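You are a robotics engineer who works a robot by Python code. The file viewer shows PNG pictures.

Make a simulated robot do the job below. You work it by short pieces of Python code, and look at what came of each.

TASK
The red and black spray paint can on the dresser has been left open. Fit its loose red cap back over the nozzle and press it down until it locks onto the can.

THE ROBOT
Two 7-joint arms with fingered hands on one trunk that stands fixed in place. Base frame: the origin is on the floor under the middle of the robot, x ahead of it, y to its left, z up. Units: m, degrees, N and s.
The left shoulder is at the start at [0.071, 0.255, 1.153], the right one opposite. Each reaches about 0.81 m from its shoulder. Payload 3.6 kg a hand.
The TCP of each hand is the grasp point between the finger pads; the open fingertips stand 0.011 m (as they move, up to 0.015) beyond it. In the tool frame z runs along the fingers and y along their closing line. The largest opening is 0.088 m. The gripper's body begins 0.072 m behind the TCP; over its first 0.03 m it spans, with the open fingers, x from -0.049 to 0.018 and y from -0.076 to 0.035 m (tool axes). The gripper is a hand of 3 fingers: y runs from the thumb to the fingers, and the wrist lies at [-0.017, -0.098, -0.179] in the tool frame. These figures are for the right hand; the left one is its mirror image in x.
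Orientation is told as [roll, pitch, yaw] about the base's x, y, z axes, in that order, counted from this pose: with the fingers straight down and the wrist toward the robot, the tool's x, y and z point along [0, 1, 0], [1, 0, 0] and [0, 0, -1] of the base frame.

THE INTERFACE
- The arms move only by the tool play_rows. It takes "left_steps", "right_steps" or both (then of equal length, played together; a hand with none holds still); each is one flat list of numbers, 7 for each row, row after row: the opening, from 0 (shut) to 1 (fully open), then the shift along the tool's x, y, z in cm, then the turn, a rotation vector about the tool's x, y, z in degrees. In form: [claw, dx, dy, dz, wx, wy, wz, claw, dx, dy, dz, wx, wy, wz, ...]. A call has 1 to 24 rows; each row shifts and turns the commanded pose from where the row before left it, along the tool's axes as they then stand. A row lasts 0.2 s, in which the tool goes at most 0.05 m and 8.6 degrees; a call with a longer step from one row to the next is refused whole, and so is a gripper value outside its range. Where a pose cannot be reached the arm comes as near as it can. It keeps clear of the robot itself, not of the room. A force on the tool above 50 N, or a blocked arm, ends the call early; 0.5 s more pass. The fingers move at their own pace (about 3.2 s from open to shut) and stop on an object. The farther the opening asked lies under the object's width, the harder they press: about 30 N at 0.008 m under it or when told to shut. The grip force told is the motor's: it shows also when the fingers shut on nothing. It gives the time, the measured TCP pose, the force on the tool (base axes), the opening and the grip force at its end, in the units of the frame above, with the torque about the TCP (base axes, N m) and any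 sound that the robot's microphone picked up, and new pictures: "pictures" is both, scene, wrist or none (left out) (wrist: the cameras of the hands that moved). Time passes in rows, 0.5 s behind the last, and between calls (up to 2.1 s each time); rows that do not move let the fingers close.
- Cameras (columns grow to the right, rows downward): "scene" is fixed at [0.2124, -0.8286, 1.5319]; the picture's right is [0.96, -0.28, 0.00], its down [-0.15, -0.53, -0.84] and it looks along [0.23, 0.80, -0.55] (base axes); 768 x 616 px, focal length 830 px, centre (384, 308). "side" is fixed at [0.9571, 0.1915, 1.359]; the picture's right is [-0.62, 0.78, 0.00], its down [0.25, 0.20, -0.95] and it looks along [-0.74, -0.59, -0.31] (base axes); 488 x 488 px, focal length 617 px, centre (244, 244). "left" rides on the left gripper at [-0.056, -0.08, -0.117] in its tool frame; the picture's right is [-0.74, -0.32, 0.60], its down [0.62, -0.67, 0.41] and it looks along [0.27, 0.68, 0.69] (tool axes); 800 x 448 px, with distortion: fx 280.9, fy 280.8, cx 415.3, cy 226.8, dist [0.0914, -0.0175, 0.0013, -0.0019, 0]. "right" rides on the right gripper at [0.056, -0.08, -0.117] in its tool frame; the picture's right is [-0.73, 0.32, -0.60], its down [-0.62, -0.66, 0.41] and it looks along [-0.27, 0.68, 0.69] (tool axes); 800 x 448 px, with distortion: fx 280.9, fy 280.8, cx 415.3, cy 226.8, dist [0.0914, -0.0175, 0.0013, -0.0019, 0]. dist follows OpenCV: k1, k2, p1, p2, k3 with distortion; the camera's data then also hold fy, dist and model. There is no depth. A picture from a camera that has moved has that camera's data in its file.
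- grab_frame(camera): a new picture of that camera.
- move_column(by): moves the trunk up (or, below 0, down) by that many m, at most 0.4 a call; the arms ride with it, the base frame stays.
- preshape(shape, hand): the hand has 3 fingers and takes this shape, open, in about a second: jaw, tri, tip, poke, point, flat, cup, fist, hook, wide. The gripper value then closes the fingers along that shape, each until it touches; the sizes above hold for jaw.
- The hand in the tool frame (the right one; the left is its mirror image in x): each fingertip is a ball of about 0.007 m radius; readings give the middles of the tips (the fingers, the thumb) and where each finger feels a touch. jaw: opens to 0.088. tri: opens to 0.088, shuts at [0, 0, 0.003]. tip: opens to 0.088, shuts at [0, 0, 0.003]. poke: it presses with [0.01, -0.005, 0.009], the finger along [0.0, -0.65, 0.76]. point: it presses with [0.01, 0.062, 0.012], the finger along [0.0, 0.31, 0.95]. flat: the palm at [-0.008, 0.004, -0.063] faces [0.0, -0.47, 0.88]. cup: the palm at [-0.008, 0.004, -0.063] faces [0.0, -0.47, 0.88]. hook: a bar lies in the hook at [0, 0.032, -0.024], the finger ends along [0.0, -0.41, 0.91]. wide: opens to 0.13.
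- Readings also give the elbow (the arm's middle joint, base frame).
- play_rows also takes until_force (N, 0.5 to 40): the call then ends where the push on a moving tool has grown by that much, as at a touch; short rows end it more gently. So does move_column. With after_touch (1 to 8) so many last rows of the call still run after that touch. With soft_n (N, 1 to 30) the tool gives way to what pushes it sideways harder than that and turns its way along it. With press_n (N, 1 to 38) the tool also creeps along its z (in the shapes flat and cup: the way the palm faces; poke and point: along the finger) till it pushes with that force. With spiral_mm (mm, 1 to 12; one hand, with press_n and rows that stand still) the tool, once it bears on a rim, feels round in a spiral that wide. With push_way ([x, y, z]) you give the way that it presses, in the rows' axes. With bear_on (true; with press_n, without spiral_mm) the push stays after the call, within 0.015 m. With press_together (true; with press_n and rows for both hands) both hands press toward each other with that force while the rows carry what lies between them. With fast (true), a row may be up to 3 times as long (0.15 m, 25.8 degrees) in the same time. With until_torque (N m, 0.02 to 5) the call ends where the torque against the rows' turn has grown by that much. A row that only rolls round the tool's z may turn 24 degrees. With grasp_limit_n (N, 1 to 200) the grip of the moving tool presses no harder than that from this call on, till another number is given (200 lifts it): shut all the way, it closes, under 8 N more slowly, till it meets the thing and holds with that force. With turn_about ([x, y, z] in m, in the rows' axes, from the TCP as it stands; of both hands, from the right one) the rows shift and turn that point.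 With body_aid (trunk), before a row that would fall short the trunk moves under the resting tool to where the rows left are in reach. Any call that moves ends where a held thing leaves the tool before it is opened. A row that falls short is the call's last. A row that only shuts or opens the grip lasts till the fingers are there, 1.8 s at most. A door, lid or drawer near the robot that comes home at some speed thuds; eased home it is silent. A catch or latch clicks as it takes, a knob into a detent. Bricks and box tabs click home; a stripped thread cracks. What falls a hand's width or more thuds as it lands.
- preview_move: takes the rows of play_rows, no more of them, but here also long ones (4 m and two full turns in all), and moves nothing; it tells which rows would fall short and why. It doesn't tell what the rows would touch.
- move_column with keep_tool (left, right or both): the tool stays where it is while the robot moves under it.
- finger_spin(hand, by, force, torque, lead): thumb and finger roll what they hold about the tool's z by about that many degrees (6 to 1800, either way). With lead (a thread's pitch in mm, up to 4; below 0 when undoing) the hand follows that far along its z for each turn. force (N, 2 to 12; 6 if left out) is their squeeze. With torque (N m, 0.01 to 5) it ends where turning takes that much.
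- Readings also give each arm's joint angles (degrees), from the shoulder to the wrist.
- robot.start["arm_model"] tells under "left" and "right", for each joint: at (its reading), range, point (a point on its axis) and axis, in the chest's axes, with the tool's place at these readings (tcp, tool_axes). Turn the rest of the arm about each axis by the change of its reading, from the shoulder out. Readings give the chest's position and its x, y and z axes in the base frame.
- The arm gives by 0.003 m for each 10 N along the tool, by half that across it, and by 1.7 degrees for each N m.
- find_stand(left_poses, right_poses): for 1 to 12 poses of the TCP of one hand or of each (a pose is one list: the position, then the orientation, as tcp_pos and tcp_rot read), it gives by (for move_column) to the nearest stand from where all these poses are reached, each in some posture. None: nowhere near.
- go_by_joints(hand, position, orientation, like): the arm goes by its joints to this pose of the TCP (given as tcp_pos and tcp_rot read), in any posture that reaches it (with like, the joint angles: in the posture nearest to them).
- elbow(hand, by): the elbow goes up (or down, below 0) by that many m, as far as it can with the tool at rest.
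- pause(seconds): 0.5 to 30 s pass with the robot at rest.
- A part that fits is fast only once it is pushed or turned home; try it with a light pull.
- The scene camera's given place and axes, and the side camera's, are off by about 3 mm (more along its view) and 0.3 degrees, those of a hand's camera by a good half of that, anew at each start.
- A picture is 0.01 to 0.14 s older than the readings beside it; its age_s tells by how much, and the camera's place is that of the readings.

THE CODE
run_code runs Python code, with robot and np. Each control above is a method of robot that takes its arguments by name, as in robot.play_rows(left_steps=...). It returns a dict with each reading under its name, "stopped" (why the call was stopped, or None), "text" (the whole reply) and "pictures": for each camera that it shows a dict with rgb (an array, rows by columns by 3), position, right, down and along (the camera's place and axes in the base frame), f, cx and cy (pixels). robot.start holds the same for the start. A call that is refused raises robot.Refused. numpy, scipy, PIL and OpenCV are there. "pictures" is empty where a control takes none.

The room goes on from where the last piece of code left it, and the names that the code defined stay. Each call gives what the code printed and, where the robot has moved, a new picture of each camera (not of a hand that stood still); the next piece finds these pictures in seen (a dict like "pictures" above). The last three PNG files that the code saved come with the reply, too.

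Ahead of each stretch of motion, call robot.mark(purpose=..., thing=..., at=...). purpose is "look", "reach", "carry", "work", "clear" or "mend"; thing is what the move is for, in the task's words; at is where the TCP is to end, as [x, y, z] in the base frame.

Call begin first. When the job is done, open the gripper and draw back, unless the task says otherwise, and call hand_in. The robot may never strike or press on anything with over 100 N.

Request:
begin()

```text
The code runs in /workdir/runs/start0.
clock: 0.0
left_tcp_pos: [0.413, -0.0189, 1.2667]
left_tcp_rot: [0.1, 0.1, 0.0]
left_force: [-0.1, -0.4, -0.2]
left_torque: [0.04, 0.0, -0.01]
left_grip_width: 0.0877
left_gripper_force: 0.1
left_shape: jaw
left_fingertips: [[-0.0099, 0.0518, 0.0028], [0.0101, 0.0508, 0.0031], [-0.0005, -0.0512, 0.0006]]
left_joint angles: [126.7, 5.1, -64.1, 92.2, 82.3, -115.3, 83.6]
left_elbow: [0.3397, 0.2528, 1.3127]
right_tcp_pos: [0.3319, -0.4065, 1.2585]
right_tcp_rot: [0.1, 0.1, 0.0]
right_force: [0.1, -1.0, 0.1]
right_torque: [0.01, 0.02, 0.02]
right_grip_width: 0.0877
right_gripper_force: 0.0
right_shape: jaw
right_fingertips: [[0.01, 0.0508, 0.0029], [-0.01, 0.0505, 0.0027], [0.0006, -0.0513, 0.0013]]
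right_joint angles: [44.4, 121.7, 4.6, 116.1, 120.5, -80.0, 24.7]
right_elbow: [-0.0065, -0.5203, 1.3031]
trunk travel left (down, up): [-0.297, 0.46]
chest position: [0.0547, -0.002, 1.1547]
chest axes: [[0.9909, -0.0002, -0.1347], [0.0004, 1.0, 0.0013], [0.1347, -0.0013, 0.9909]]
at 0 s; pictures: scene, right, left, side
```

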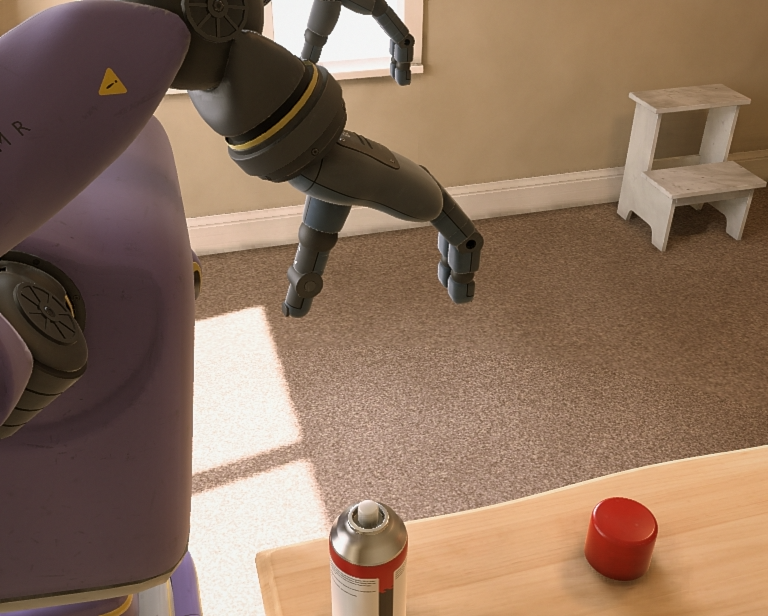

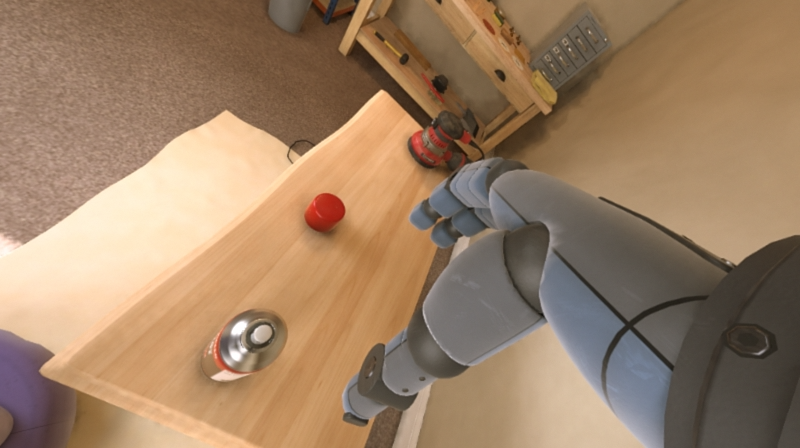

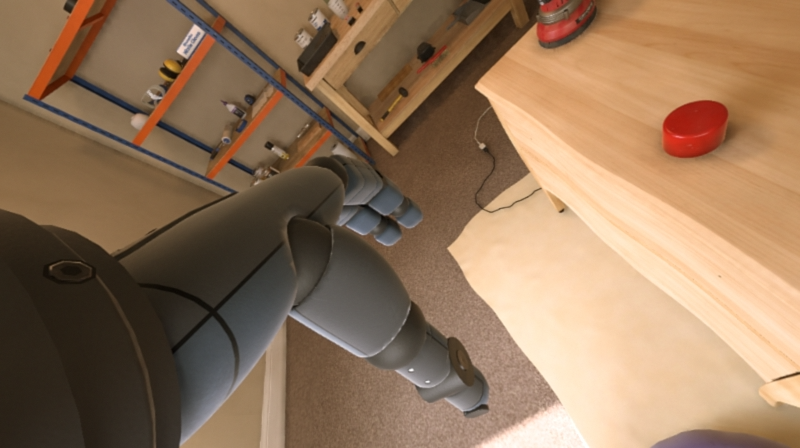

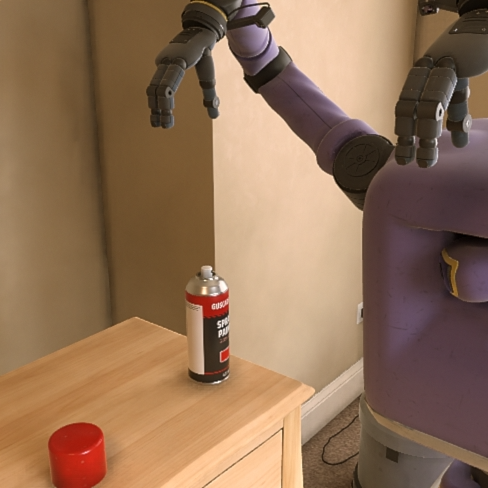

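```python
from PIL import Image
import cv2, json
S=robot.start
print(S.keys())
P=S['pictures']
for k,v in P.items():
    print(k,{a:(b if a!='rgb' else b.shape) for a,b in v.items()})
print(S['arm_model'])
def crop(pic,box,s,name):
    im=Image.fromarray(pic['rgb']).crop(box)
    im=im.resize((im.width*s,im.height*s),Image.BICUBIC); im.save(name)
crop(P['scene'],(300,480,440,616),7,'a.png')
crop(P['scene'],(560,480,690,600),7,'b.png')
crop(P['side'],(160,250,260,400),7,'c.png')
```

```text
dict_keys(['stopped', 'text', 'clock', 'left_tcp_pos', 'left_tcp_rot', 'left_force', 'left_torque', 'left_grip_width', 'left_gripper_force', 'left_shape', 'left_fingertips', 'left_joint angles', 'left_elbow', 'right_tcp_pos', 'right_tcp_rot', 'right_force', 'right_torque', 'right_grip_width', 'right_gripper_force', 'right_shape', 'right_fingertips', 'right_joint angles', 'right_elbow', 'trunk travel left (down, up)', 'chest position', 'chest axes', 'pictures', 'arm_model'])
scene {'position': array([ 0.2124, -0.8286,  1.5319]), 'right': array([ 0.9599, -0.2805,  0.    ]), 'down': array([-0.1538, -0.5264, -0.8362]), 'along': array([ 0.2346,  0.8026, -0.5484]), 'f': 830.2, 'cx': 384.0, 'cy': 308.0, 'age_s': 0.091, 'rgb': (616, 768, 3)}
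right {'position': array([ 0.2519, -0.3502,  1.3743]), 'right': array([ 0.3194, -0.7356,  0.5974]), 'down': array([-0.6662, -0.6226, -0.4106]), 'along': array([ 0.674 , -0.2668, -0.6888]), 'f': 280.9, 'cx': 415.3, 'cy': 226.8, 'fy': 280.8, 'dist': array([ 0.0914, -0.0175,  0.0013, -0.0019,  0.    ]), 'model': 'radial', 'age_s': 0.028, 'rgb': (448, 800, 3)}
left {'position': array([ 0.3338, -0.0759,  1.3829]), 'right': array([-0.3203, -0.734 , -0.5988]), 'down': array([-0.6653,  0.6243, -0.4094]), 'along': array([ 0.6744,  0.2672, -0.6883]), 'f': 280.9, 'cx': 415.3, 'cy': 226.8, 'fy': 280.8, 'dist': array([ 0.0914, -0.0175,  0.0013, -0.0019,  0.    ]), 'model': 'radial', 'age_s': 0.022, 'rgb': (448, 800, 3)}
side {'position': array([0.9571, 0.1915, 1.359 ]), 'right': array([-0.6247,  0.7809,  0.    ]), 'down': array([ 0.2456,  0.1965, -0.9492]), 'along': array([-0.7412, -0.593 , -0.3146]), 'f': 617.1, 'cx': 244.0, 'cy': 244.0, 'age_s': 0.102, 'rgb': (488, 488, 3)}
{'left': {'at': [126.74, 5.08, -64.05, 92.23, 82.31, -115.34, 83.65], 'range': [[-66.0, 170.0], [-23.0, 147.0], [-147.0, 147.0], [2.0, 144.0], [-164.0, 164.0], [-115.0, 115.0], [-172.0, 172.0]], 'point': [[0.017, 0.188, 0.0003], [0.017, 0.2561, 0.0002], [0.0916, 0.2644, 0.0562], [0.2598, 0.2578, 0.1984], [0.2616, 0.1766, 0.2508], [0.2165, 0.0007, 0.3243], [0.2553, 0.0007, 0.2853]], 'axis': [[-0.0002, -1.0, 0.0012], [-0.6002, 0.0011, 0.7998], [-0.7967, -0.0891, -0.5978], [0.5706, -0.4368, -0.6954], [0.2299, 0.8979, -0.3753], [-0.705, -0.1122, -0.7003], [-0.7048, 0.0004, 0.7094]], 'slides': [False, False, False, False, False, False, False], 'tcp': [0.3378, -0.0161, 0.1604], 'tool_axes': [[-0.0008, 1.0, -0.0013], [0.9907, 0.001, 0.1359], [0.1359, -0.0012, -0.9907]]}, 'right': {'at': [44.43, 121.69, 4.6, 116.11, 120.52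, -79.99, 24.74], 'range': [[-66.0, 170.0], [-23.0, 147.0], [-147.0, 147.0], [2.0, 144.0], [-164.0, 164.0], [-115.0, 115.0], [-172.0, 172.0]], 'point': [[0.0169, -0.1851, 0.0008], [0.0169, -0.2532, 0.0009], [-0.0176, -0.3328, 0.036], [-0.0788, -0.5172, 0.1398], [-0.0103, -0.5009, 0.2059], [0.138, -0.42, 0.3051], [0.1767, -0.4201, 0.2661]], 'axis': [[-0.0002, -1.0, 0.0012], [-0.7123, -0.0008, -0.7019], [-0.3688, -0.8504, 0.3753], [-0.6523, 0.5244, 0.5472], [0.7569, 0.4129, 0.5066], [0.297, -0.9078, 0.296], [0.7048, -0.0007, -0.7094]], 'slides': [False, False, False, False, False, False, False], 'tcp': [0.2592, -0.4035, 0.1411], 'tool_axes': [[-0.0002, 1.0, -0.0012], [0.9907, 0.0003, 0.1359], [0.1359, -0.0011, -0.9907]]}}
at 0 s; pictures: a.png, b.png, c.png
```

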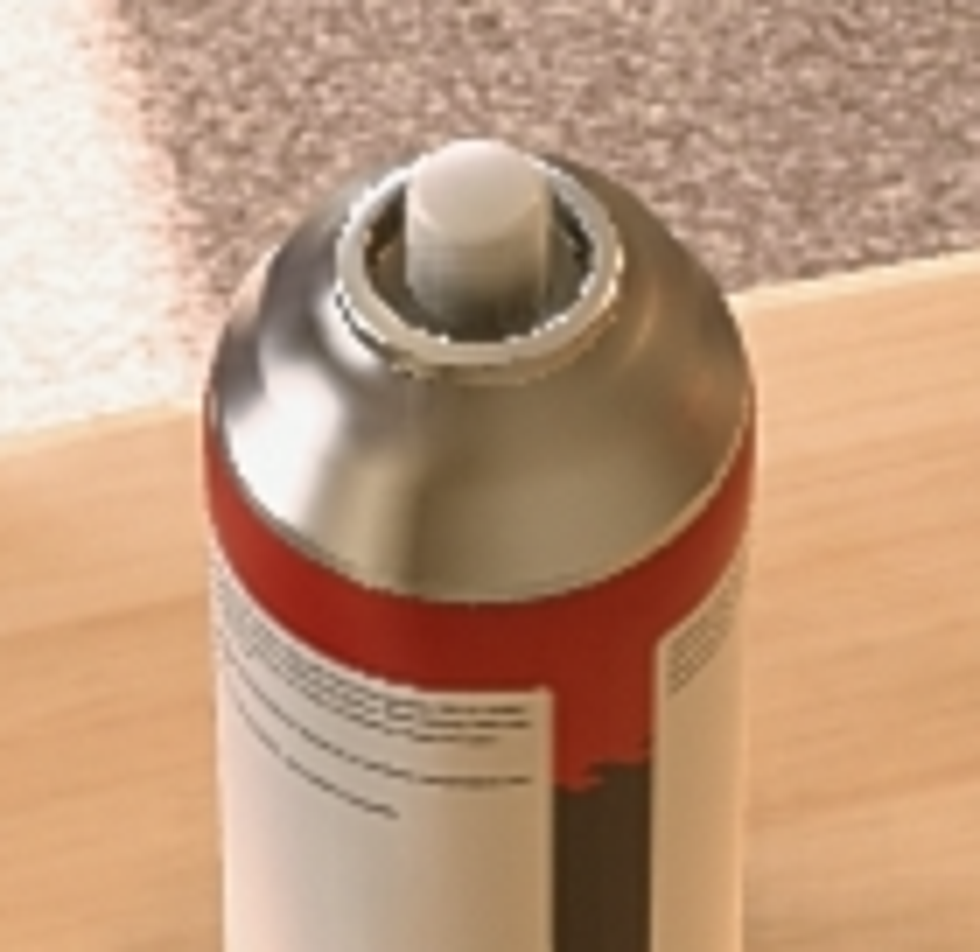

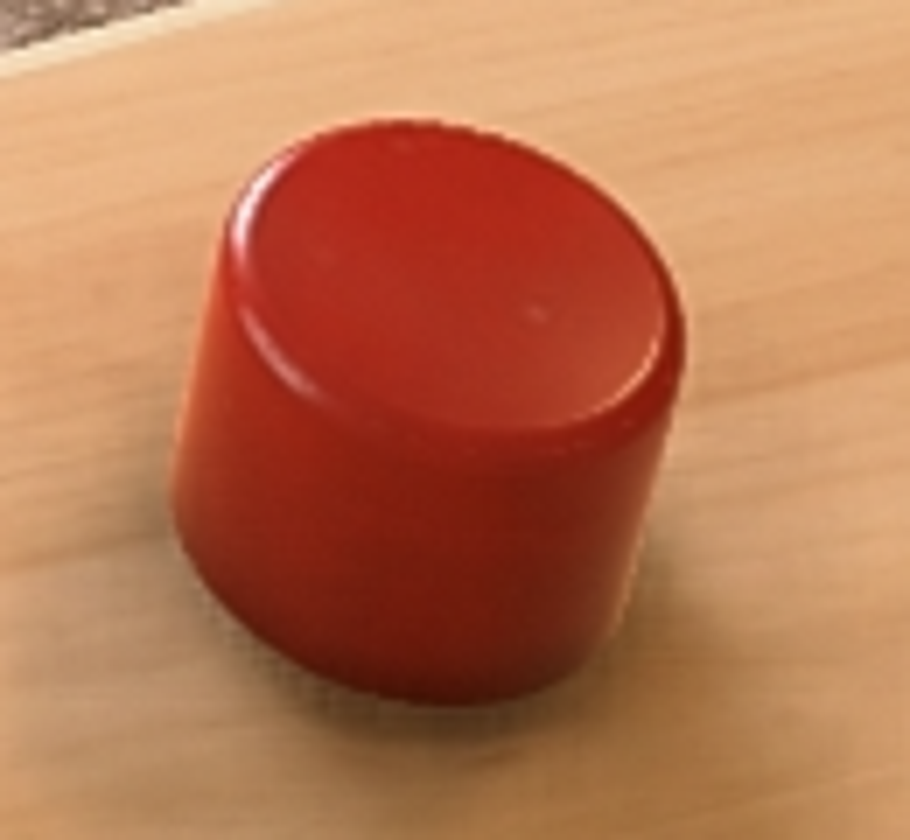

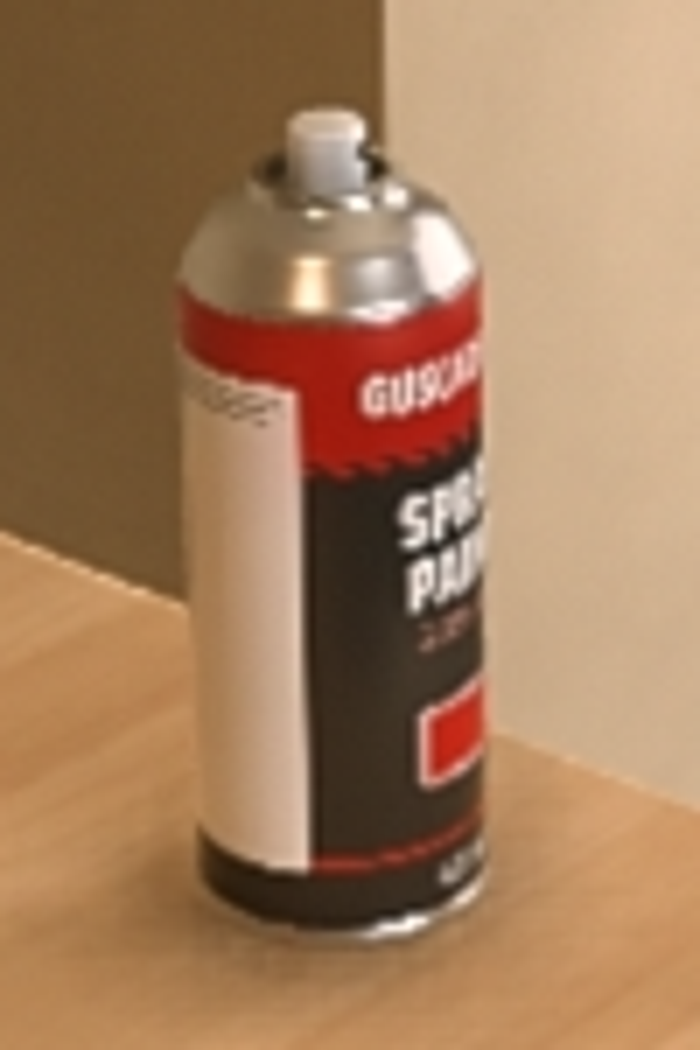

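```python
crop(P['side'],(35,410,125,488),10,'a.png')
crop(P['right'],(190,295,300,395),9,'b.png')
crop(P['right'],(290,180,360,245),12,'c.png')
def ray(p,u,v):
    if 'dist' in p:
        K=np.array([[p['f'],0,p['cx']],[0,p['fy'],p['cy']],[0,0,1]])
        x,y=cv2.undistortPointsIter(np.array([[[u,v]]],float),K,np.array(p['dist']),None,None,(3,100,1e-9))[0,0]
    else:
        x,y=(u-p['cx'])/p['f'],(v-p['cy'])/p['f']
    d=x*p['right']+y*p['down']+p['along']
    return np.array(p['position']),d/np.linalg.norm(d)
def proj(p,X):
    X=np.atleast_2d(X)-p['position']
    c=np.stack([X@p['right'],X@p['down'],X@p['along']],1)
    K=np.array([[p['f'],0,p['cx']],[0,p.get('fy',p['f']),p['cy']],[0,0,1]])
    return cv2.projectPoints(c,np.zeros(3),np.zeros(3),K,np.array(p.get('dist',np.zeros(5))))[0][:,0]
def tri(rs):
    A=np.zeros((3,3));b=np.zeros(3)
    for o,d in rs:
        M=np.eye(3)-np.outer(d,d);A+=M;b+=M@o
    X=np.linalg.solve(A,b)
    return X,[round(float(np.linalg.norm(np.cross(X-o,d))),4) for o,d in rs]
print(tri([ray(P['scene'],300+478/7,480+187/7),ray(P['side'],160+327/7,250+122/7),ray(P['right'],263,333)]))
print(tri([ray(P['scene'],560+455/7,480+275/7),ray(P['side'],76,437),ray(P['right'],329,207),ray(P['left'],695,118)]))
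```

```text
(array([ 0.32908498, -0.38170428,  1.04149958]), [0.001, 0.0006, 0.0006])
(array([ 0.59672627, -0.3509237 ,  0.91281786]), [0.0012, 0.0004, 0.0026, 0.0013])
at 0 s; pictures: a.png, b.png, c.png
```

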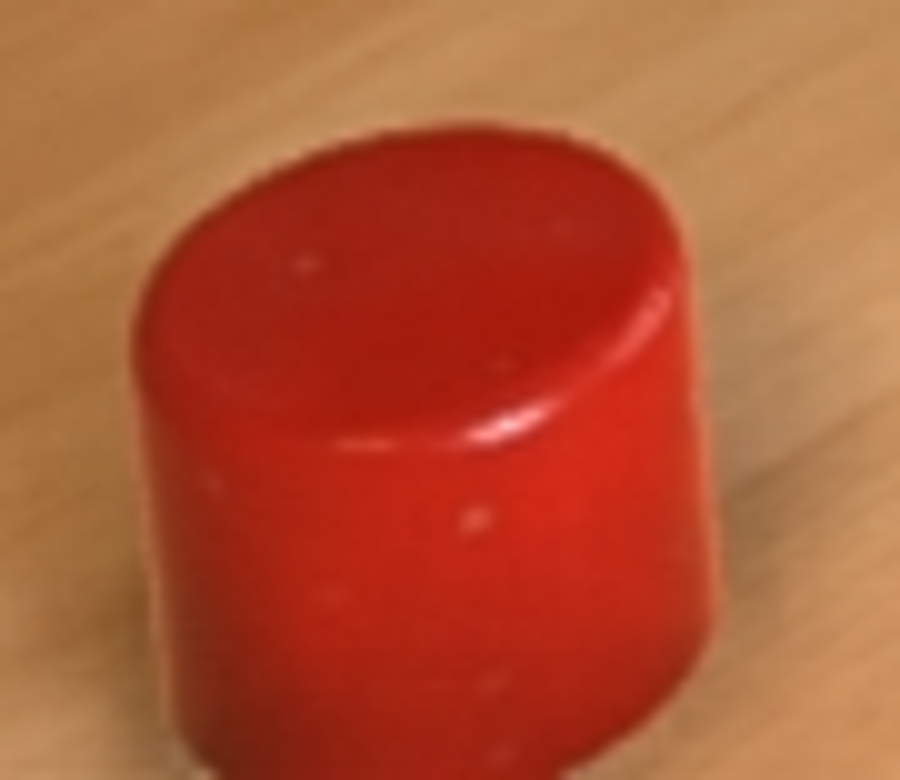

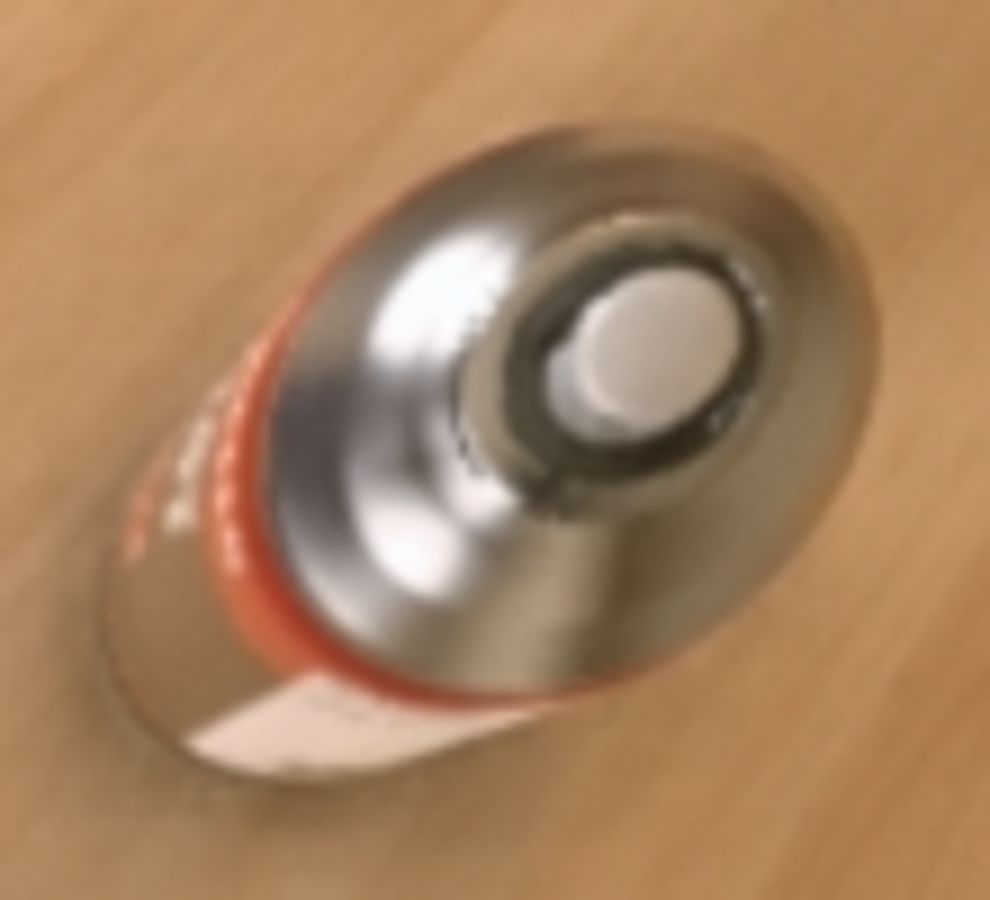

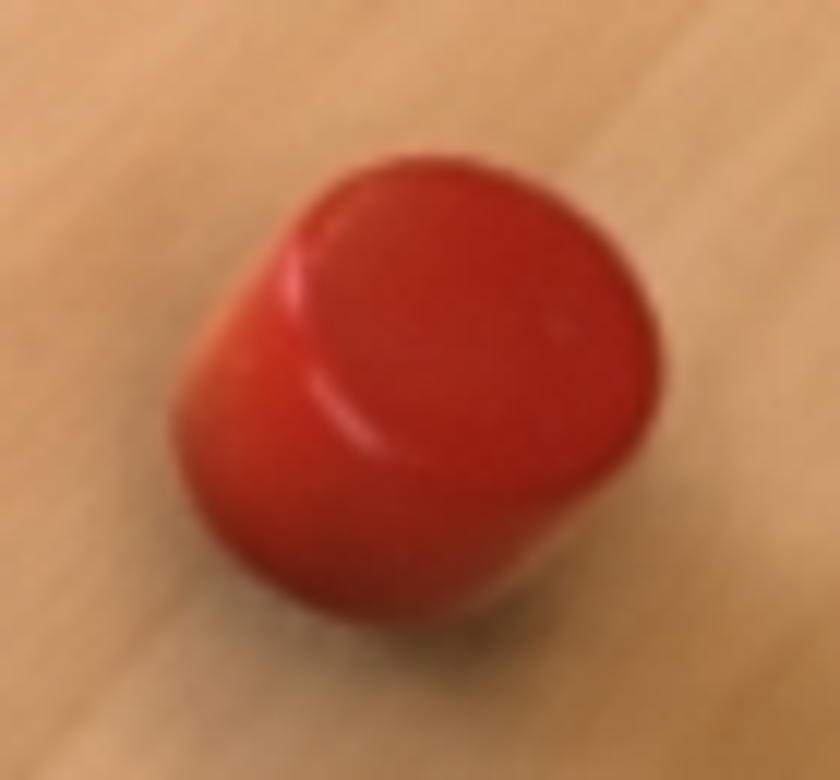

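```python
from scipy.optimize import least_squares
from scipy.spatial import ConvexHull
from scipy import ndimage as ndi
from scipy.spatial.transform import Rotation as Rot
def red_contour(pic,box,s=6,thr=None):
    im=np.array(Image.fromarray(pic['rgb']).crop(box).resize(((box[2]-box[0])*s,(box[3]-box[1])*s),Image.BICUBIC)).astype(float)
    q=im[...,1]/(im[...,0]+1)
    m=(q<(thr or 0.47)).astype(np.uint8)
    cs,_=cv2.findContours(m,cv2.RETR_EXTERNAL,cv2.CHAIN_APPROX_NONE)
    c=max(cs,key=cv2.contourArea)[:,0].astype(float)
    H,W=m.shape
    c=c[(c[:,0]>3)&(c[:,1]>3)&(c[:,0]<W-4)&(c[:,1]<H-8)]
    return (c[::4]+0.5)/s-0.5+np.array(box[:2])
def circ(c,r,n=90,R=np.eye(3)):
    a=np.linspace(0,2*np.pi,n,endpoint=False)
    return np.array(c)+np.stack([r*np.cos(a),r*np.sin(a),0*a],1)@R.T
def cap_pts(top,r,h,R=np.eye(3),e=0.003):
    top=np.array(top);z=R[:,2]
    L=[circ(top-z*h,r,R=R)]
    for a in np.radians([0,30,60,90]):
        L.append(circ(top-z*e*(1-np.sin(a)),r-e*(1-np.cos(a)),R=R))
    return np.vstack(L)
def hull_d(uv,pts):
    eq=ConvexHull(uv).equations
    return (pts@eq[:,:2].T+eq[:,2]).max(1)
C={'scene':red_contour(P['scene'],(560,480,690,600)),'side':red_contour(P['side'],(35,410,125,488)),'right':red_contour(P['right'],(290,180,360,245)),'left':red_contour(P['left'],(650,85,745,170))}
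def res(x,cams=C):
    X=cap_pts(x[:3],x[3],x[4])
    return np.concatenate([hull_d(proj(P[k],X)+x[5+2*i:7+2*i],C[k]) for i,k in enumerate(cams)]+[x[5:]/np.repeat([5,4,1.2,1.2],2)*1.0])
r=least_squares(res,np.r_[0.597,-0.351,0.913,0.03,0.05,np.zeros(8)],loss='soft_l1',x_scale=np.r_[[0.001]*5,[1]*8])
print(r.x.round(4),np.std(r.fun))
capfit=r.x
# can: ring between dome and label
sc=np.array([(213,420),(232,485),(280,540),(340,578),(410,598),(480,603),(550,596),(620,572),(690,520),(735,460),(750,400)])/7+[300-0.5,480-0.5]
sd=np.array([(182,285),(220,308),(270,321),(330,325),(390,322),(440,308),(475,285)])/7+[160-.5,250-.5]
rt=np.array([(560,130),(480,158),(400,210),(330,280),(285,360),(267,450),(275,540),(310,620),(380,673),(470,694),(560,690),(650,665),(740,605),(820,520),(870,420),(880,330),(850,230),(780,160),(690,122)])/9+[190-.5,295-.5]
CC={'scene':sc,'side':sd,'right':rt}
def res2(x):
    X=circ(x[:3],x[3],180)
    return np.concatenate([hull_d(proj(P[k],X)+x[4+2*i:6+2*i],CC[k])*3 for i,k in enumerate(CC)]+[x[4:]/np.repeat([5,4,1.5],2)])
r=least_squares(res2,np.r_[0.329,-0.382,1.0,0.03,np.zeros(6)],x_scale=np.r_[[0.001]*4,[1]*6]);print(r.x.round(4),np.std(r.fun))
canfit=r.x
for z in [0.86,0.865,0.87]:
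    uv=proj(P['side'],circ([canfit[0],canfit[1],z],canfit[3]))+canfit[6:8]; print(z,(uv[:,1].max()+.5-250)*7)
```

```text
[ 0.6001 -0.3524  0.9123  0.0308  0.0524 -3.2291 -1.0469  2.5647 -2.0328
 -1.6437  0.2624 -0.7023  0.3228] 0.580475410778939
[ 0.3285 -0.3835  1.0067  0.0312  0.5676 -4.3377  0.7407 -1.1535 -0.5775
 -1.2612] 0.8045100500260141
0.86 952.5331146511398
0.865 932.2375346140768
0.87 911.8733819192048
at 0 s; pictures: none, as the robot has not moved
```

```python
R0=np.array([[0,1,0],[1,0,0],[0,0,-1]],float).T
def Rof(rpy): return Rot.from_euler('xyz',rpy,degrees=True).as_matrix()@R0
def rows_for(p,R,wps):
    out=[]
    for g,q,Q in wps:
        d=R.T@(np.array(q)-p)*100; w=Rot.from_matrix(R.T@Q).as_rotvec(degrees=True)
        out+= [float(g)]+list(map(float,d))+list(map(float,w)); p=np.array(q);R=Q
    return out
p0=np.array(S['right_tcp_pos']);Rr=Rof(S['right_tcp_rot'])
for yaw in [-30,0,30,45,60,90]:
    Q=Rof([0,0,yaw])
    pts=[[0.599,-0.352,0.97],[0.599,-0.352,0.892],[0.58,-0.352,1.05],[0.329,-0.383,1.11],[0.329,-0.383,1.03]]
    print(yaw,robot.find_stand(right_poses=[p+[0,0,yaw] for p in pts])['text'])
    print(robot.preview_move(right_steps=rows_for(p0,Rr,[(1,p,Q) for p in pts]))['text'])
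```

```text
-30 by: -0.2
right hand would fall short: row 4, 5 (row 4: joint 4 at its end (1 is at the shoulder); short by 0.016 m and 0.0 degrees; the last pose is in reach with the trunk moved by -0.15 m; with body_aid the robot looks for a place from which the rows are in reach)
right fingertips at the last pose, as now bent (base frame): [[0.378, -0.399, 1.027], [0.368, -0.416, 1.027], [0.285, -0.357, 1.029]]
0 by: -0.1
right hand would fall short: row 5 (row 5: joint 4 at its end (1 is at the shoulder); short by 0.051 m and 0.0 degrees; the last pose is in reach with the trunk moved by -0.1 m; with body_aid the robot looks for a place from which the rows are in reach)
right fingertips at the last pose, as now bent (base frame): [[0.38, -0.372, 1.027], [0.38, -0.392, 1.027], [0.278, -0.382, 1.029]]
30 by: 0.0
every row is in reach
right fingertips at the last pose, as now bent (base frame): [[0.368, -0.348, 1.027], [0.378, -0.365, 1.027], [0.285, -0.408, 1.029]]
45 by: -0.1
every row is in reach
right fingertips at the last pose, as now bent (base frame): [[0.358, -0.339, 1.027], [0.372, -0.353, 1.027], [0.293, -0.418, 1.029]]
60 by: -0.2
every row is in reach
right fingertips at the last pose, as now bent (base frame): [[0.346, -0.333, 1.027], [0.363, -0.343, 1.027], [0.304, -0.426, 1.029]]
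90 by: -0.2
right hand would fall short: row 2, 3 (row 2: joint 1, 2, 5 at its end (1 is at the shoulder); short by 0.078 m and 0.0 degrees; another posture of the arm reaches the last pose; with body_aid the robot looks for a place from which the rows are in reach)
right fingertips at the last pose, as now bent (base frame): [[0.319, -0.331, 1.027], [0.339, -0.331, 1.027], [0.329, -0.433, 1.029]]
at 0 s; pictures: scene, side
```

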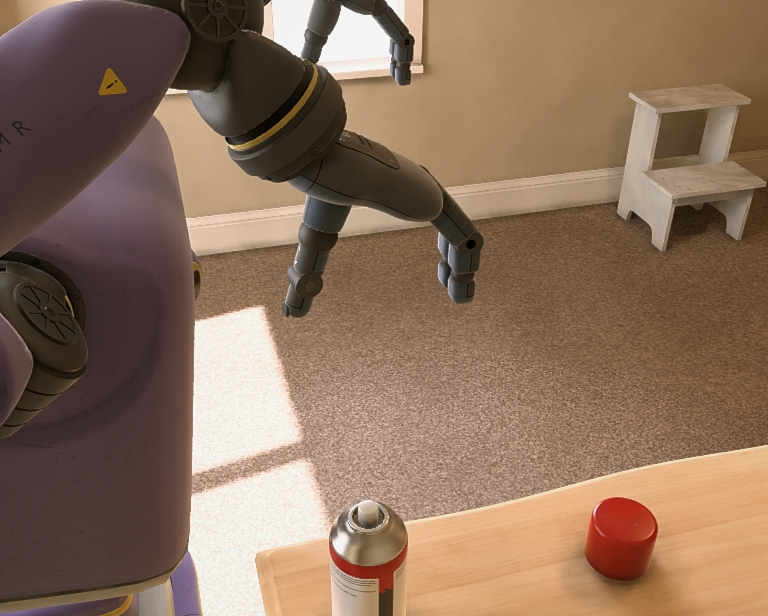

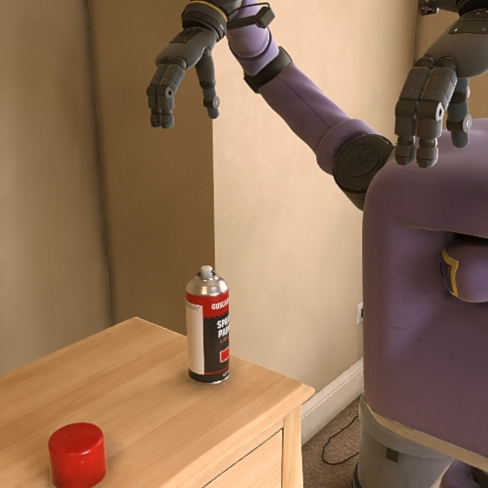

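```python
M=S['arm_model']['right']
def fk(q,st=S):
    R=np.eye(3);t=np.zeros(3);pts=[]
    for i in range(7):
        a=np.array(M['axis'][i]);p=np.array(M['point'][i]);pts.append(R@p+t)
        Ri=Rot.from_rotvec(a/np.linalg.norm(a)*np.radians(q[i]-M['at'][i])).as_matrix()
        t=R@(p-Ri@p)+t;R=R@Ri
    A=np.array(st['chest axes']).T;c=np.array(st['chest position'])
    return A@(R@M['tcp']+t)+c,A@R@np.array(M['tool_axes']).T,[A@p+c for p in pts]
print(fk(S['right_joint angles'])[:2])
lo,hi=np.array(M['range']).T
def ik(p,Q,q0,st=S):
    def f(q):
        a,B,_=fk(q,st)
        m=np.minimum(q-lo,hi-q)
        return np.r_[(a-p)*1000,Rot.from_matrix(B@Q.T).as_rotvec(degrees=True)*3,np.exp(-m/10)*0.5]
    r=least_squares(f,q0,bounds=(lo,hi));return r.x.round(0),np.abs(r.fun[:6]).max().round(2),fk(r.x,st)[2][3].round(2)
for yaw in [20,30,35,40,45,55]:
    for p in [[0.599,-0.352,0.892],[0.329,-0.383,1.09],[0.329,-0.383,1.025]]:
        print(yaw,p,*ik(np.array(p),Rof([0,0,yaw]),S['right_joint angles']))
```

```text
(array([ 0.33043349, -0.40588022,  1.25899039]), array([[-1.18603986e-04,  9.99990927e-01,  7.68552937e-04],
       [ 1.00000135e+00,  8.46309273e-05, -6.43396678e-04],
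       [-6.66423971e-04,  7.69368221e-04, -9.99992071e-01]]))
20 [0.599, -0.352, 0.892] [ 58.  54. -47.  88.  65. -61.   5.] 0.0 [ 0.24 -0.49  1.04]
20 [0.329, -0.383, 1.09] [ 94. 108. -59. 138. 103. -71.  14.] 0.0 [ 0.   -0.56  1.17]
20 [0.329, -0.383, 1.025] [109. 111. -86. 142.  91. -66.  13.] 0.0 [-0.01 -0.56  1.14]
30 [0.599, -0.352, 0.892] [ 59.  52. -45.  84.  73. -62. -11.] 0.0 [ 0.24 -0.49  1.04]
30 [0.329, -0.383, 1.09] [ 94. 107. -61. 134. 109. -71.   1.] 0.0 [ 0.01 -0.56  1.17]
30 [0.329, -0.383, 1.025] [106. 110. -85. 138.  99. -64.  -1.] 0.0 [-0.01 -0.56  1.14]
35 [0.599, -0.352, 0.892] [ 59.  52. -45.  81.  76. -63. -18.] 0.0 [ 0.25 -0.49  1.04]
35 [0.329, -0.383, 1.09] [ 94. 106. -60. 133. 112. -71.  -6.] 0.0 [ 0.01 -0.56  1.17]
35 [0.329, -0.383, 1.025] [105. 109. -84. 137. 103. -64.  -8.] 0.0 [-0.   -0.56  1.15]
40 [0.599, -0.352, 0.892] [ 60.  51. -45.  79.  80. -65. -26.] 0.0 [ 0.25 -0.48  1.04]
40 [0.329, -0.383, 1.09] [ 92. 106. -60. 131. 116. -71. -12.] 0.0 [ 0.01 -0.56  1.17]
40 [0.329, -0.383, 1.025] [104. 109. -83. 135. 106. -64. -15.] 0.0 [-0.   -0.56  1.15]
45 [0.599, -0.352, 0.892] [ 62.  51. -47.  76.  85. -66. -33.] 0.0 [ 0.26 -0.48  1.05]
45 [0.329, -0.383, 1.09] [ 91. 105. -59. 129. 118. -72. -18.] 0.0 [ 0.02 -0.56  1.17]
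45 [0.329, -0.383, 1.025] [102. 108. -82. 133. 110. -65. -21.] 0.0 [ 0.   -0.56  1.15]
55 [0.599, -0.352, 0.892] [ 68.  50. -54.  70.  94. -68. -46.] 0.0 [ 0.27 -0.48  1.06]
55 [0.329, -0.383, 1.09] [ 87. 103. -57. 126. 124. -75. -29.] 0.0 [ 0.03 -0.56  1.18]
55 [0.329, -0.383, 1.025] [100. 105. -81. 129. 116. -67. -33.] 0.0 [ 0.02 -0.56  1.16]
at 0 s; pictures: none, as the robot has not moved
```

```python
from scipy.spatial.transform import Slerp
cmd={'p':p0.copy(),'R':Rr.copy()}
def bez(ctrl,n,ease=True):
    ctrl=np.array(ctrl,float);T=np.linspace(0,1,400);pts=[]
    for t in T:
        c=ctrl
        while len(c)>1:c=c[:-1]*(1-t)+c[1:]*t
        pts.append(c[0])
    pts=np.array(pts);s=np.r_[0,np.cumsum(np.linalg.norm(np.diff(pts,axis=0),axis=1))];s/=s[-1]
    u=np.arange(1,n+1)/n
    if ease:u=0.3*u+0.7*(3*u**2-2*u**3)
    return np.stack([np.interp(u,s,pts[:,i]) for i in range(3)],1),u
def path(ctrl,Q,n,g,ease=True):
    pts,u=bez([cmd['p']]+list(ctrl),n,ease)
    sl=Slerp([0,1],Rot.from_matrix([cmd['R'],Q]))
    return [(g,p,sl(min(t,1)).as_matrix()) for p,t in zip(pts,u)]
def show(r):
    print('\n'.join(l for l in r['text'].split('\n') if not l.startswith('left_')))
def play(w,**k):
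    global last
    last=robot.play_rows(right_steps=rows_for(cmd['p'],cmd['R'],w),**k)
    cmd['p']=np.array(w[-1][1]);cmd['R']=w[-1][2];show(last);return last
Q=Rof([0,0,35])
w=path([[0.59,-0.355,1.17],[0.599,-0.352,0.945]],Q,15,1)
print(robot.preview_move(right_steps=rows_for(cmd['p'],cmd['R'],w))['text'])
robot.mark(purpose='reach',thing='red cap',at=[0.599,-0.352,0.945])
play(w)
```

```text
every row is in reach
right fingertips at the last pose, as now bent (base frame): [[0.635, -0.314, 0.942], [0.647, -0.33, 0.943], [0.557, -0.381, 0.944]]
clock: 4.1
right_tcp_pos: [0.5979, -0.3504, 0.945]
right_tcp_rot: [0.1, 0.1, 35.0]
right_force: [0.2, 0.7, -0.3]
right_torque: [0.01, 0.02, 0.02]
right_grip_width: 0.0877
right_gripper_force: 0.0
right_shape: jaw
right_fingertips: [[0.01, 0.0508, 0.0029], [-0.01, 0.0505, 0.0027], [0.0009, -0.0524, 0.0008]]
right_joint angles: [-54.4, 127.7, 41.2, 84.7, 126.8, -31.7, -25.2]
right_elbow: [0.2593, -0.4915, 1.2325]
right joints allow a turn about the tool's z of: [20.0, -50.0]
trunk travel left (down, up): [-0.297, 0.46]
chest position: [0.0553, -0.0015, 1.1543]
chest axes: [[0.9908, 0.0002, -0.1356], [0.0, 1.0, 0.0011], [0.1356, -0.0011, 0.9908]]
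at 4 s; pictures: scene, right, side
```

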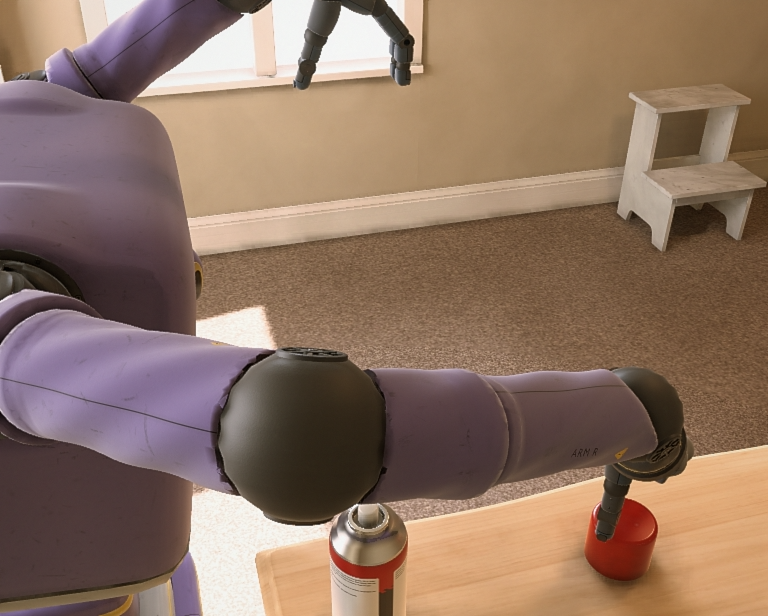

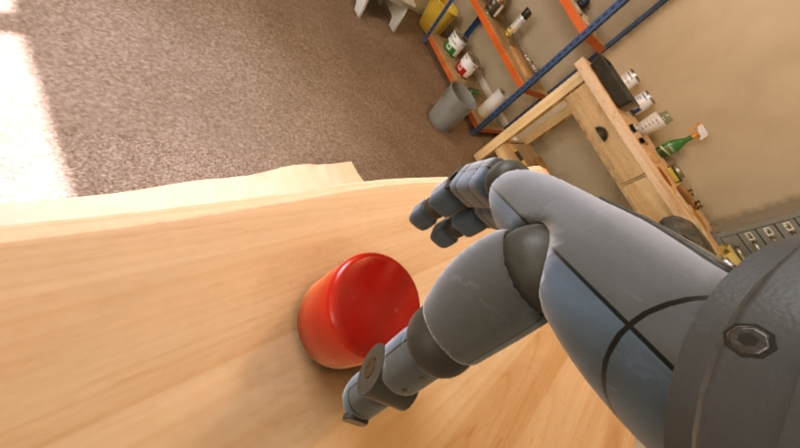

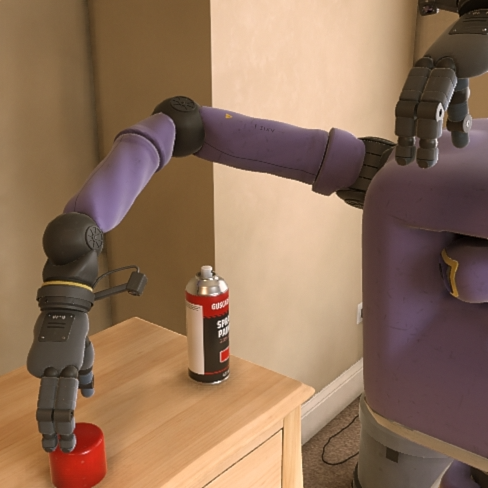

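```python
P1=dict(seen)
def overlay(pic,box,s,name,sets):
    im=np.array(Image.fromarray(pic['rgb']).crop(box).resize(((box[2]-box[0])*s,(box[3]-box[1])*s),Image.BICUBIC))
    for uv,col in sets:
        for u,v in (uv+0.5-np.array(box[:2]))*s-0.5: cv2.circle(im,(int(round(u)),int(round(v))),1,col,-1)
    Image.fromarray(im).save(name)
c1=red_contour(P1['right'],(285,240,435,380),thr=0.52)
c1=c1[(c1[:,0]-355)*0.72+(c1[:,1]-362)*0.69<-3]
def res(x):
    X=cap_pts(x[:3],x[3],x[4])
    return np.concatenate([hull_d(proj(P[k],X)+x[5+2*i:7+2*i],C[k]) for i,k in enumerate(C)]+[hull_d(proj(P1['right'],X)+x[13:15],c1),x[5:]/np.repeat([5,4,1.5,1.5,2.5],2)*3])
r=least_squares(res,np.r_[capfit,0,0],loss='soft_l1',x_scale=np.r_[[0.001]*5,[1]*10]);print(r.x.round(4))
x=r.x
overlay(P1['right'],(285,240,435,380),6,'a.png',[(c1,(0,255,0)),(proj(P1['right'],cap_pts(x[:3],x[3],x[4])),(0,0,255))])
w=[(1,[0.599,-0.352,0.89],Q),(1,[0.58,-0.352,1.05],Q),(1,[0.329,-0.383,1.11],Q),(1,[0.329,-0.383,1.02],Q)]
print(robot.preview_move(right_steps=rows_for(cmd['p'],cmd['R'],w))['text'])
```

```text
[ 0.5976 -0.3502  0.9133  0.0307  0.053   0.0467  0.5788 -0.3062 -1.1023
 -0.1689  0.3354 -0.8429 -1.1658  1.7569  3.2494]
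every row is in reach
right fingertips at the last pose, as now bent (base frame): [[0.365, -0.345, 1.017], [0.376, -0.361, 1.017], [0.286, -0.412, 1.019]]
at 4 s; pictures: scene, side, a.png
```

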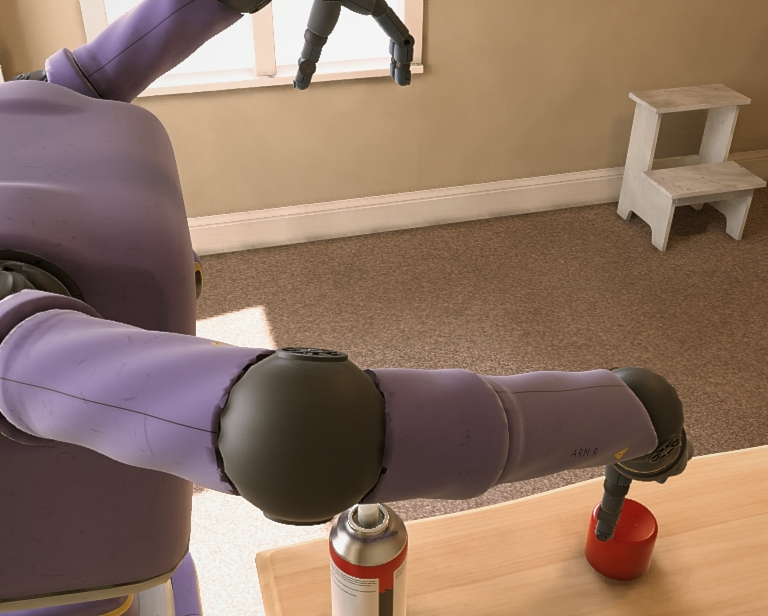

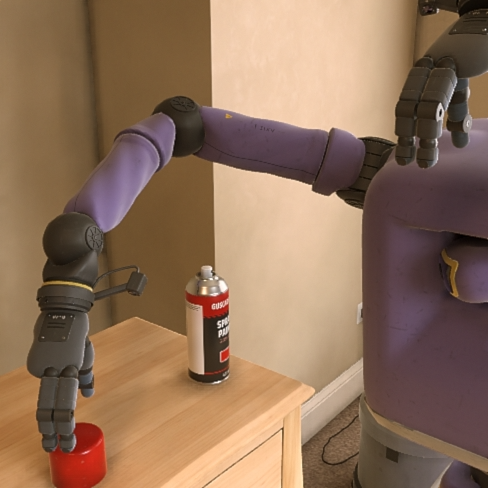

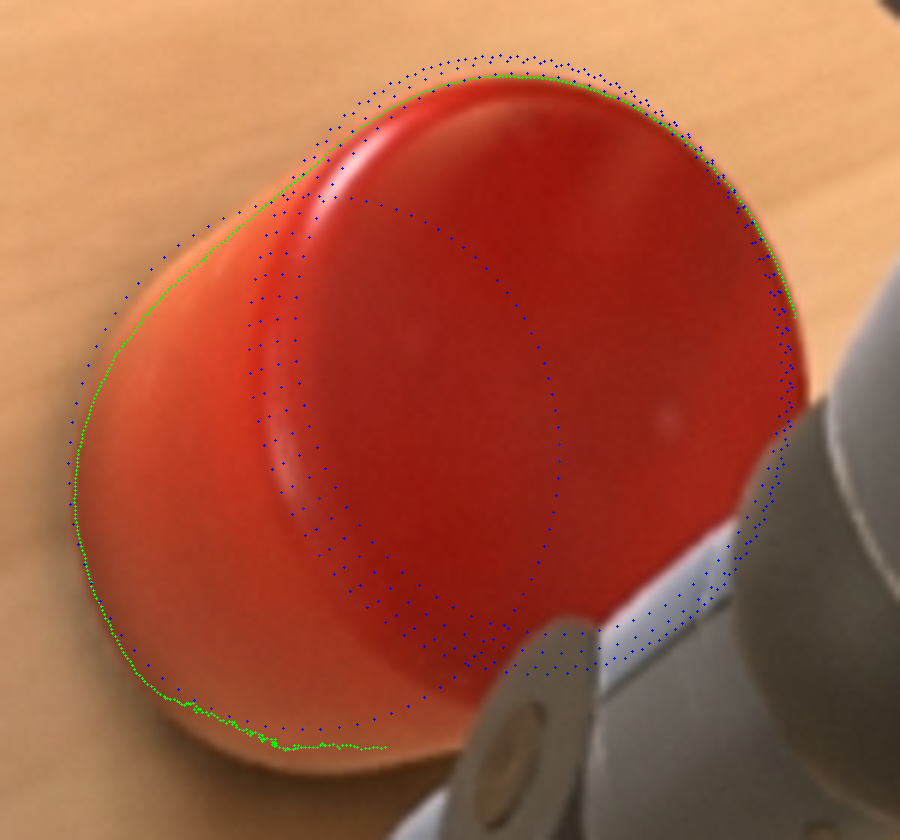

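```python
cmd['p']=np.array(last['right_tcp_pos'])
g=[0.5970,-0.3512,0.892]
robot.mark(purpose='reach',thing='red cap',at=g)
w=path([g],Q,5,1)
w[-1]=(0.93,w[-1][1],Q)
w+=[(0.55,np.array(g),Q)]*3
play(w)
```

```text
clock: 6.7
right_tcp_pos: [0.5968, -0.3523, 0.8921]
right_tcp_rot: [0.1, 0.1, 35.0]
right_force: [0.3, -0.3, -0.6]
right_mean force: [-0.07, -0.12, 0.41]
right_torque: [-0.03, -0.01, -0.04]
right_grip_width: 0.066
right_gripper_force: 29.9
right_shape: jaw
right_fingertips: [[0.0101, 0.0379, 0.0036], [-0.0104, 0.0386, 0.0041], [0.0, -0.0361, 0.0039]]
right_touch: [[0.0076, 0.0338, 0.0034], [-0.0083, 0.0339, 0.0025], [-0.0001, -0.0303, 0.0043]]
right_joint angles: [-62.3, 128.1, 42.6, 82.9, 127.0, -26.5, -28.2]
right_elbow: [0.2715, -0.487, 1.2054]
right joints allow a turn about the tool's z of: [20.0, -30.0]
trunk travel left (down, up): [-0.297, 0.46]
chest position: [0.0555, -0.0015, 1.1542]
chest axes: [[0.9907, 0.0002, -0.1357], [0.0, 1.0, 0.0012], [0.1357, -0.0012, 0.9907]]
at 7 s; pictures: scene, right, side
```

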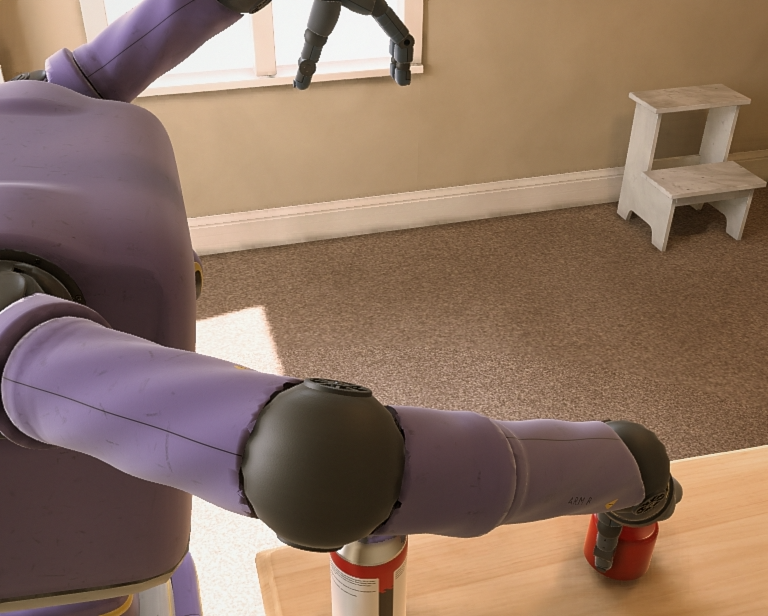

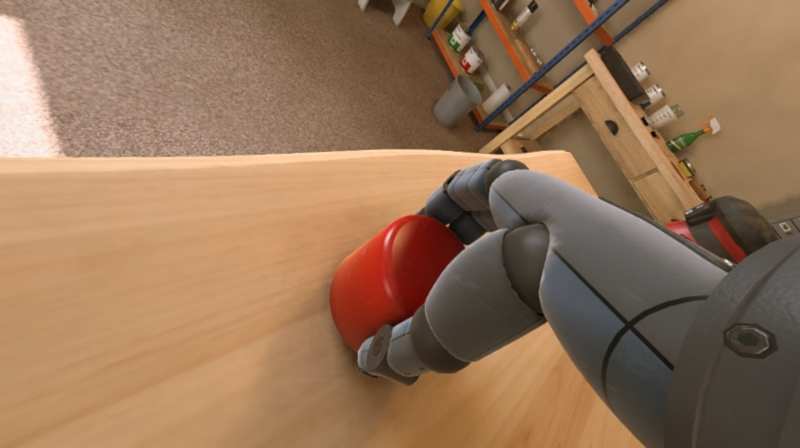

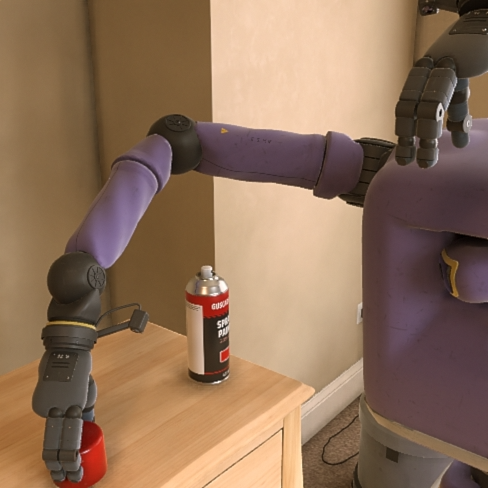

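```python
P2=dict(seen);st2=last
off=Q@np.array([-0.0002,0.0022,0])
t=np.array([0.3288,-0.3825,1.086])-off
w=path([[0.6,-0.351,1.11],[0.45,-0.37,1.15],t],Q,16,0.55)
print(np.array([a[1] for a in w]).round(3))
print(robot.preview_move(right_steps=rows_for(cmd['p'],cmd['R'],w))['text'])
robot.mark(purpose='carry',thing='red cap',at=list(map(float,t)))
play(w)
```

```text
[[ 0.597 -0.351  0.903]
 [ 0.596 -0.351  0.921]
 [ 0.595 -0.352  0.943]
 [ 0.59  -0.352  0.97 ]
 [ 0.583 -0.353  0.999]
 [ 0.57  -0.355  1.03 ]
 [ 0.552 -0.357  1.059]
 [ 0.526 -0.36   1.084]
 [ 0.496 -0.364  1.101]
 [ 0.463 -0.368  1.111]
 [ 0.43  -0.372  1.114]
 [ 0.4   -0.375  1.111]
 [ 0.374 -0.378  1.105]
 [ 0.353 -0.381  1.098]
 [ 0.337 -0.382  1.091]
 [ 0.327 -0.384  1.086]]
every row is in reach
right fingertips at the last pose, as now bent (base frame): [[0.353, -0.355, 1.082], [0.365, -0.371, 1.082], [0.299, -0.405, 1.082]]
clock: 10.3
right_tcp_pos: [0.3277, -0.3855, 1.0873]
right_tcp_rot: [0.0, 0.0, 35.0]
right_force: [0.2, -1.3, -0.8]
right_torque: [-0.01, -0.04, 0.0]
right_grip_width: 0.0656
right_gripper_force: 29.6
right_shape: jaw
right_fingertips: [[0.0101, 0.0379, 0.0036], [-0.0104, 0.0386, 0.0041], [0.0, -0.0361, 0.0048]]
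right_touch: [[0.0081, 0.0341, 0.0029], [-0.008, 0.0342, 0.0033], [-0.0007, -0.0317, 0.0042]]
right_joint angles: [8.3, 66.4, 44.9, 133.2, 100.7, -101.8, 3.0]
right_elbow: [0.0929, -0.5454, 1.046]
right joints allow a turn about the tool's z of: [30.0, -180.0]
trunk travel left (down, up): [-0.297, 0.46]
chest position: [0.0549, -0.0005, 1.1543]
chest axes: [[0.9908, 0.0002, -0.1353], [0.0, 1.0, 0.0014], [0.1353, -0.0014, 0.9908]]
at 10 s; pictures: scene, right, side
```

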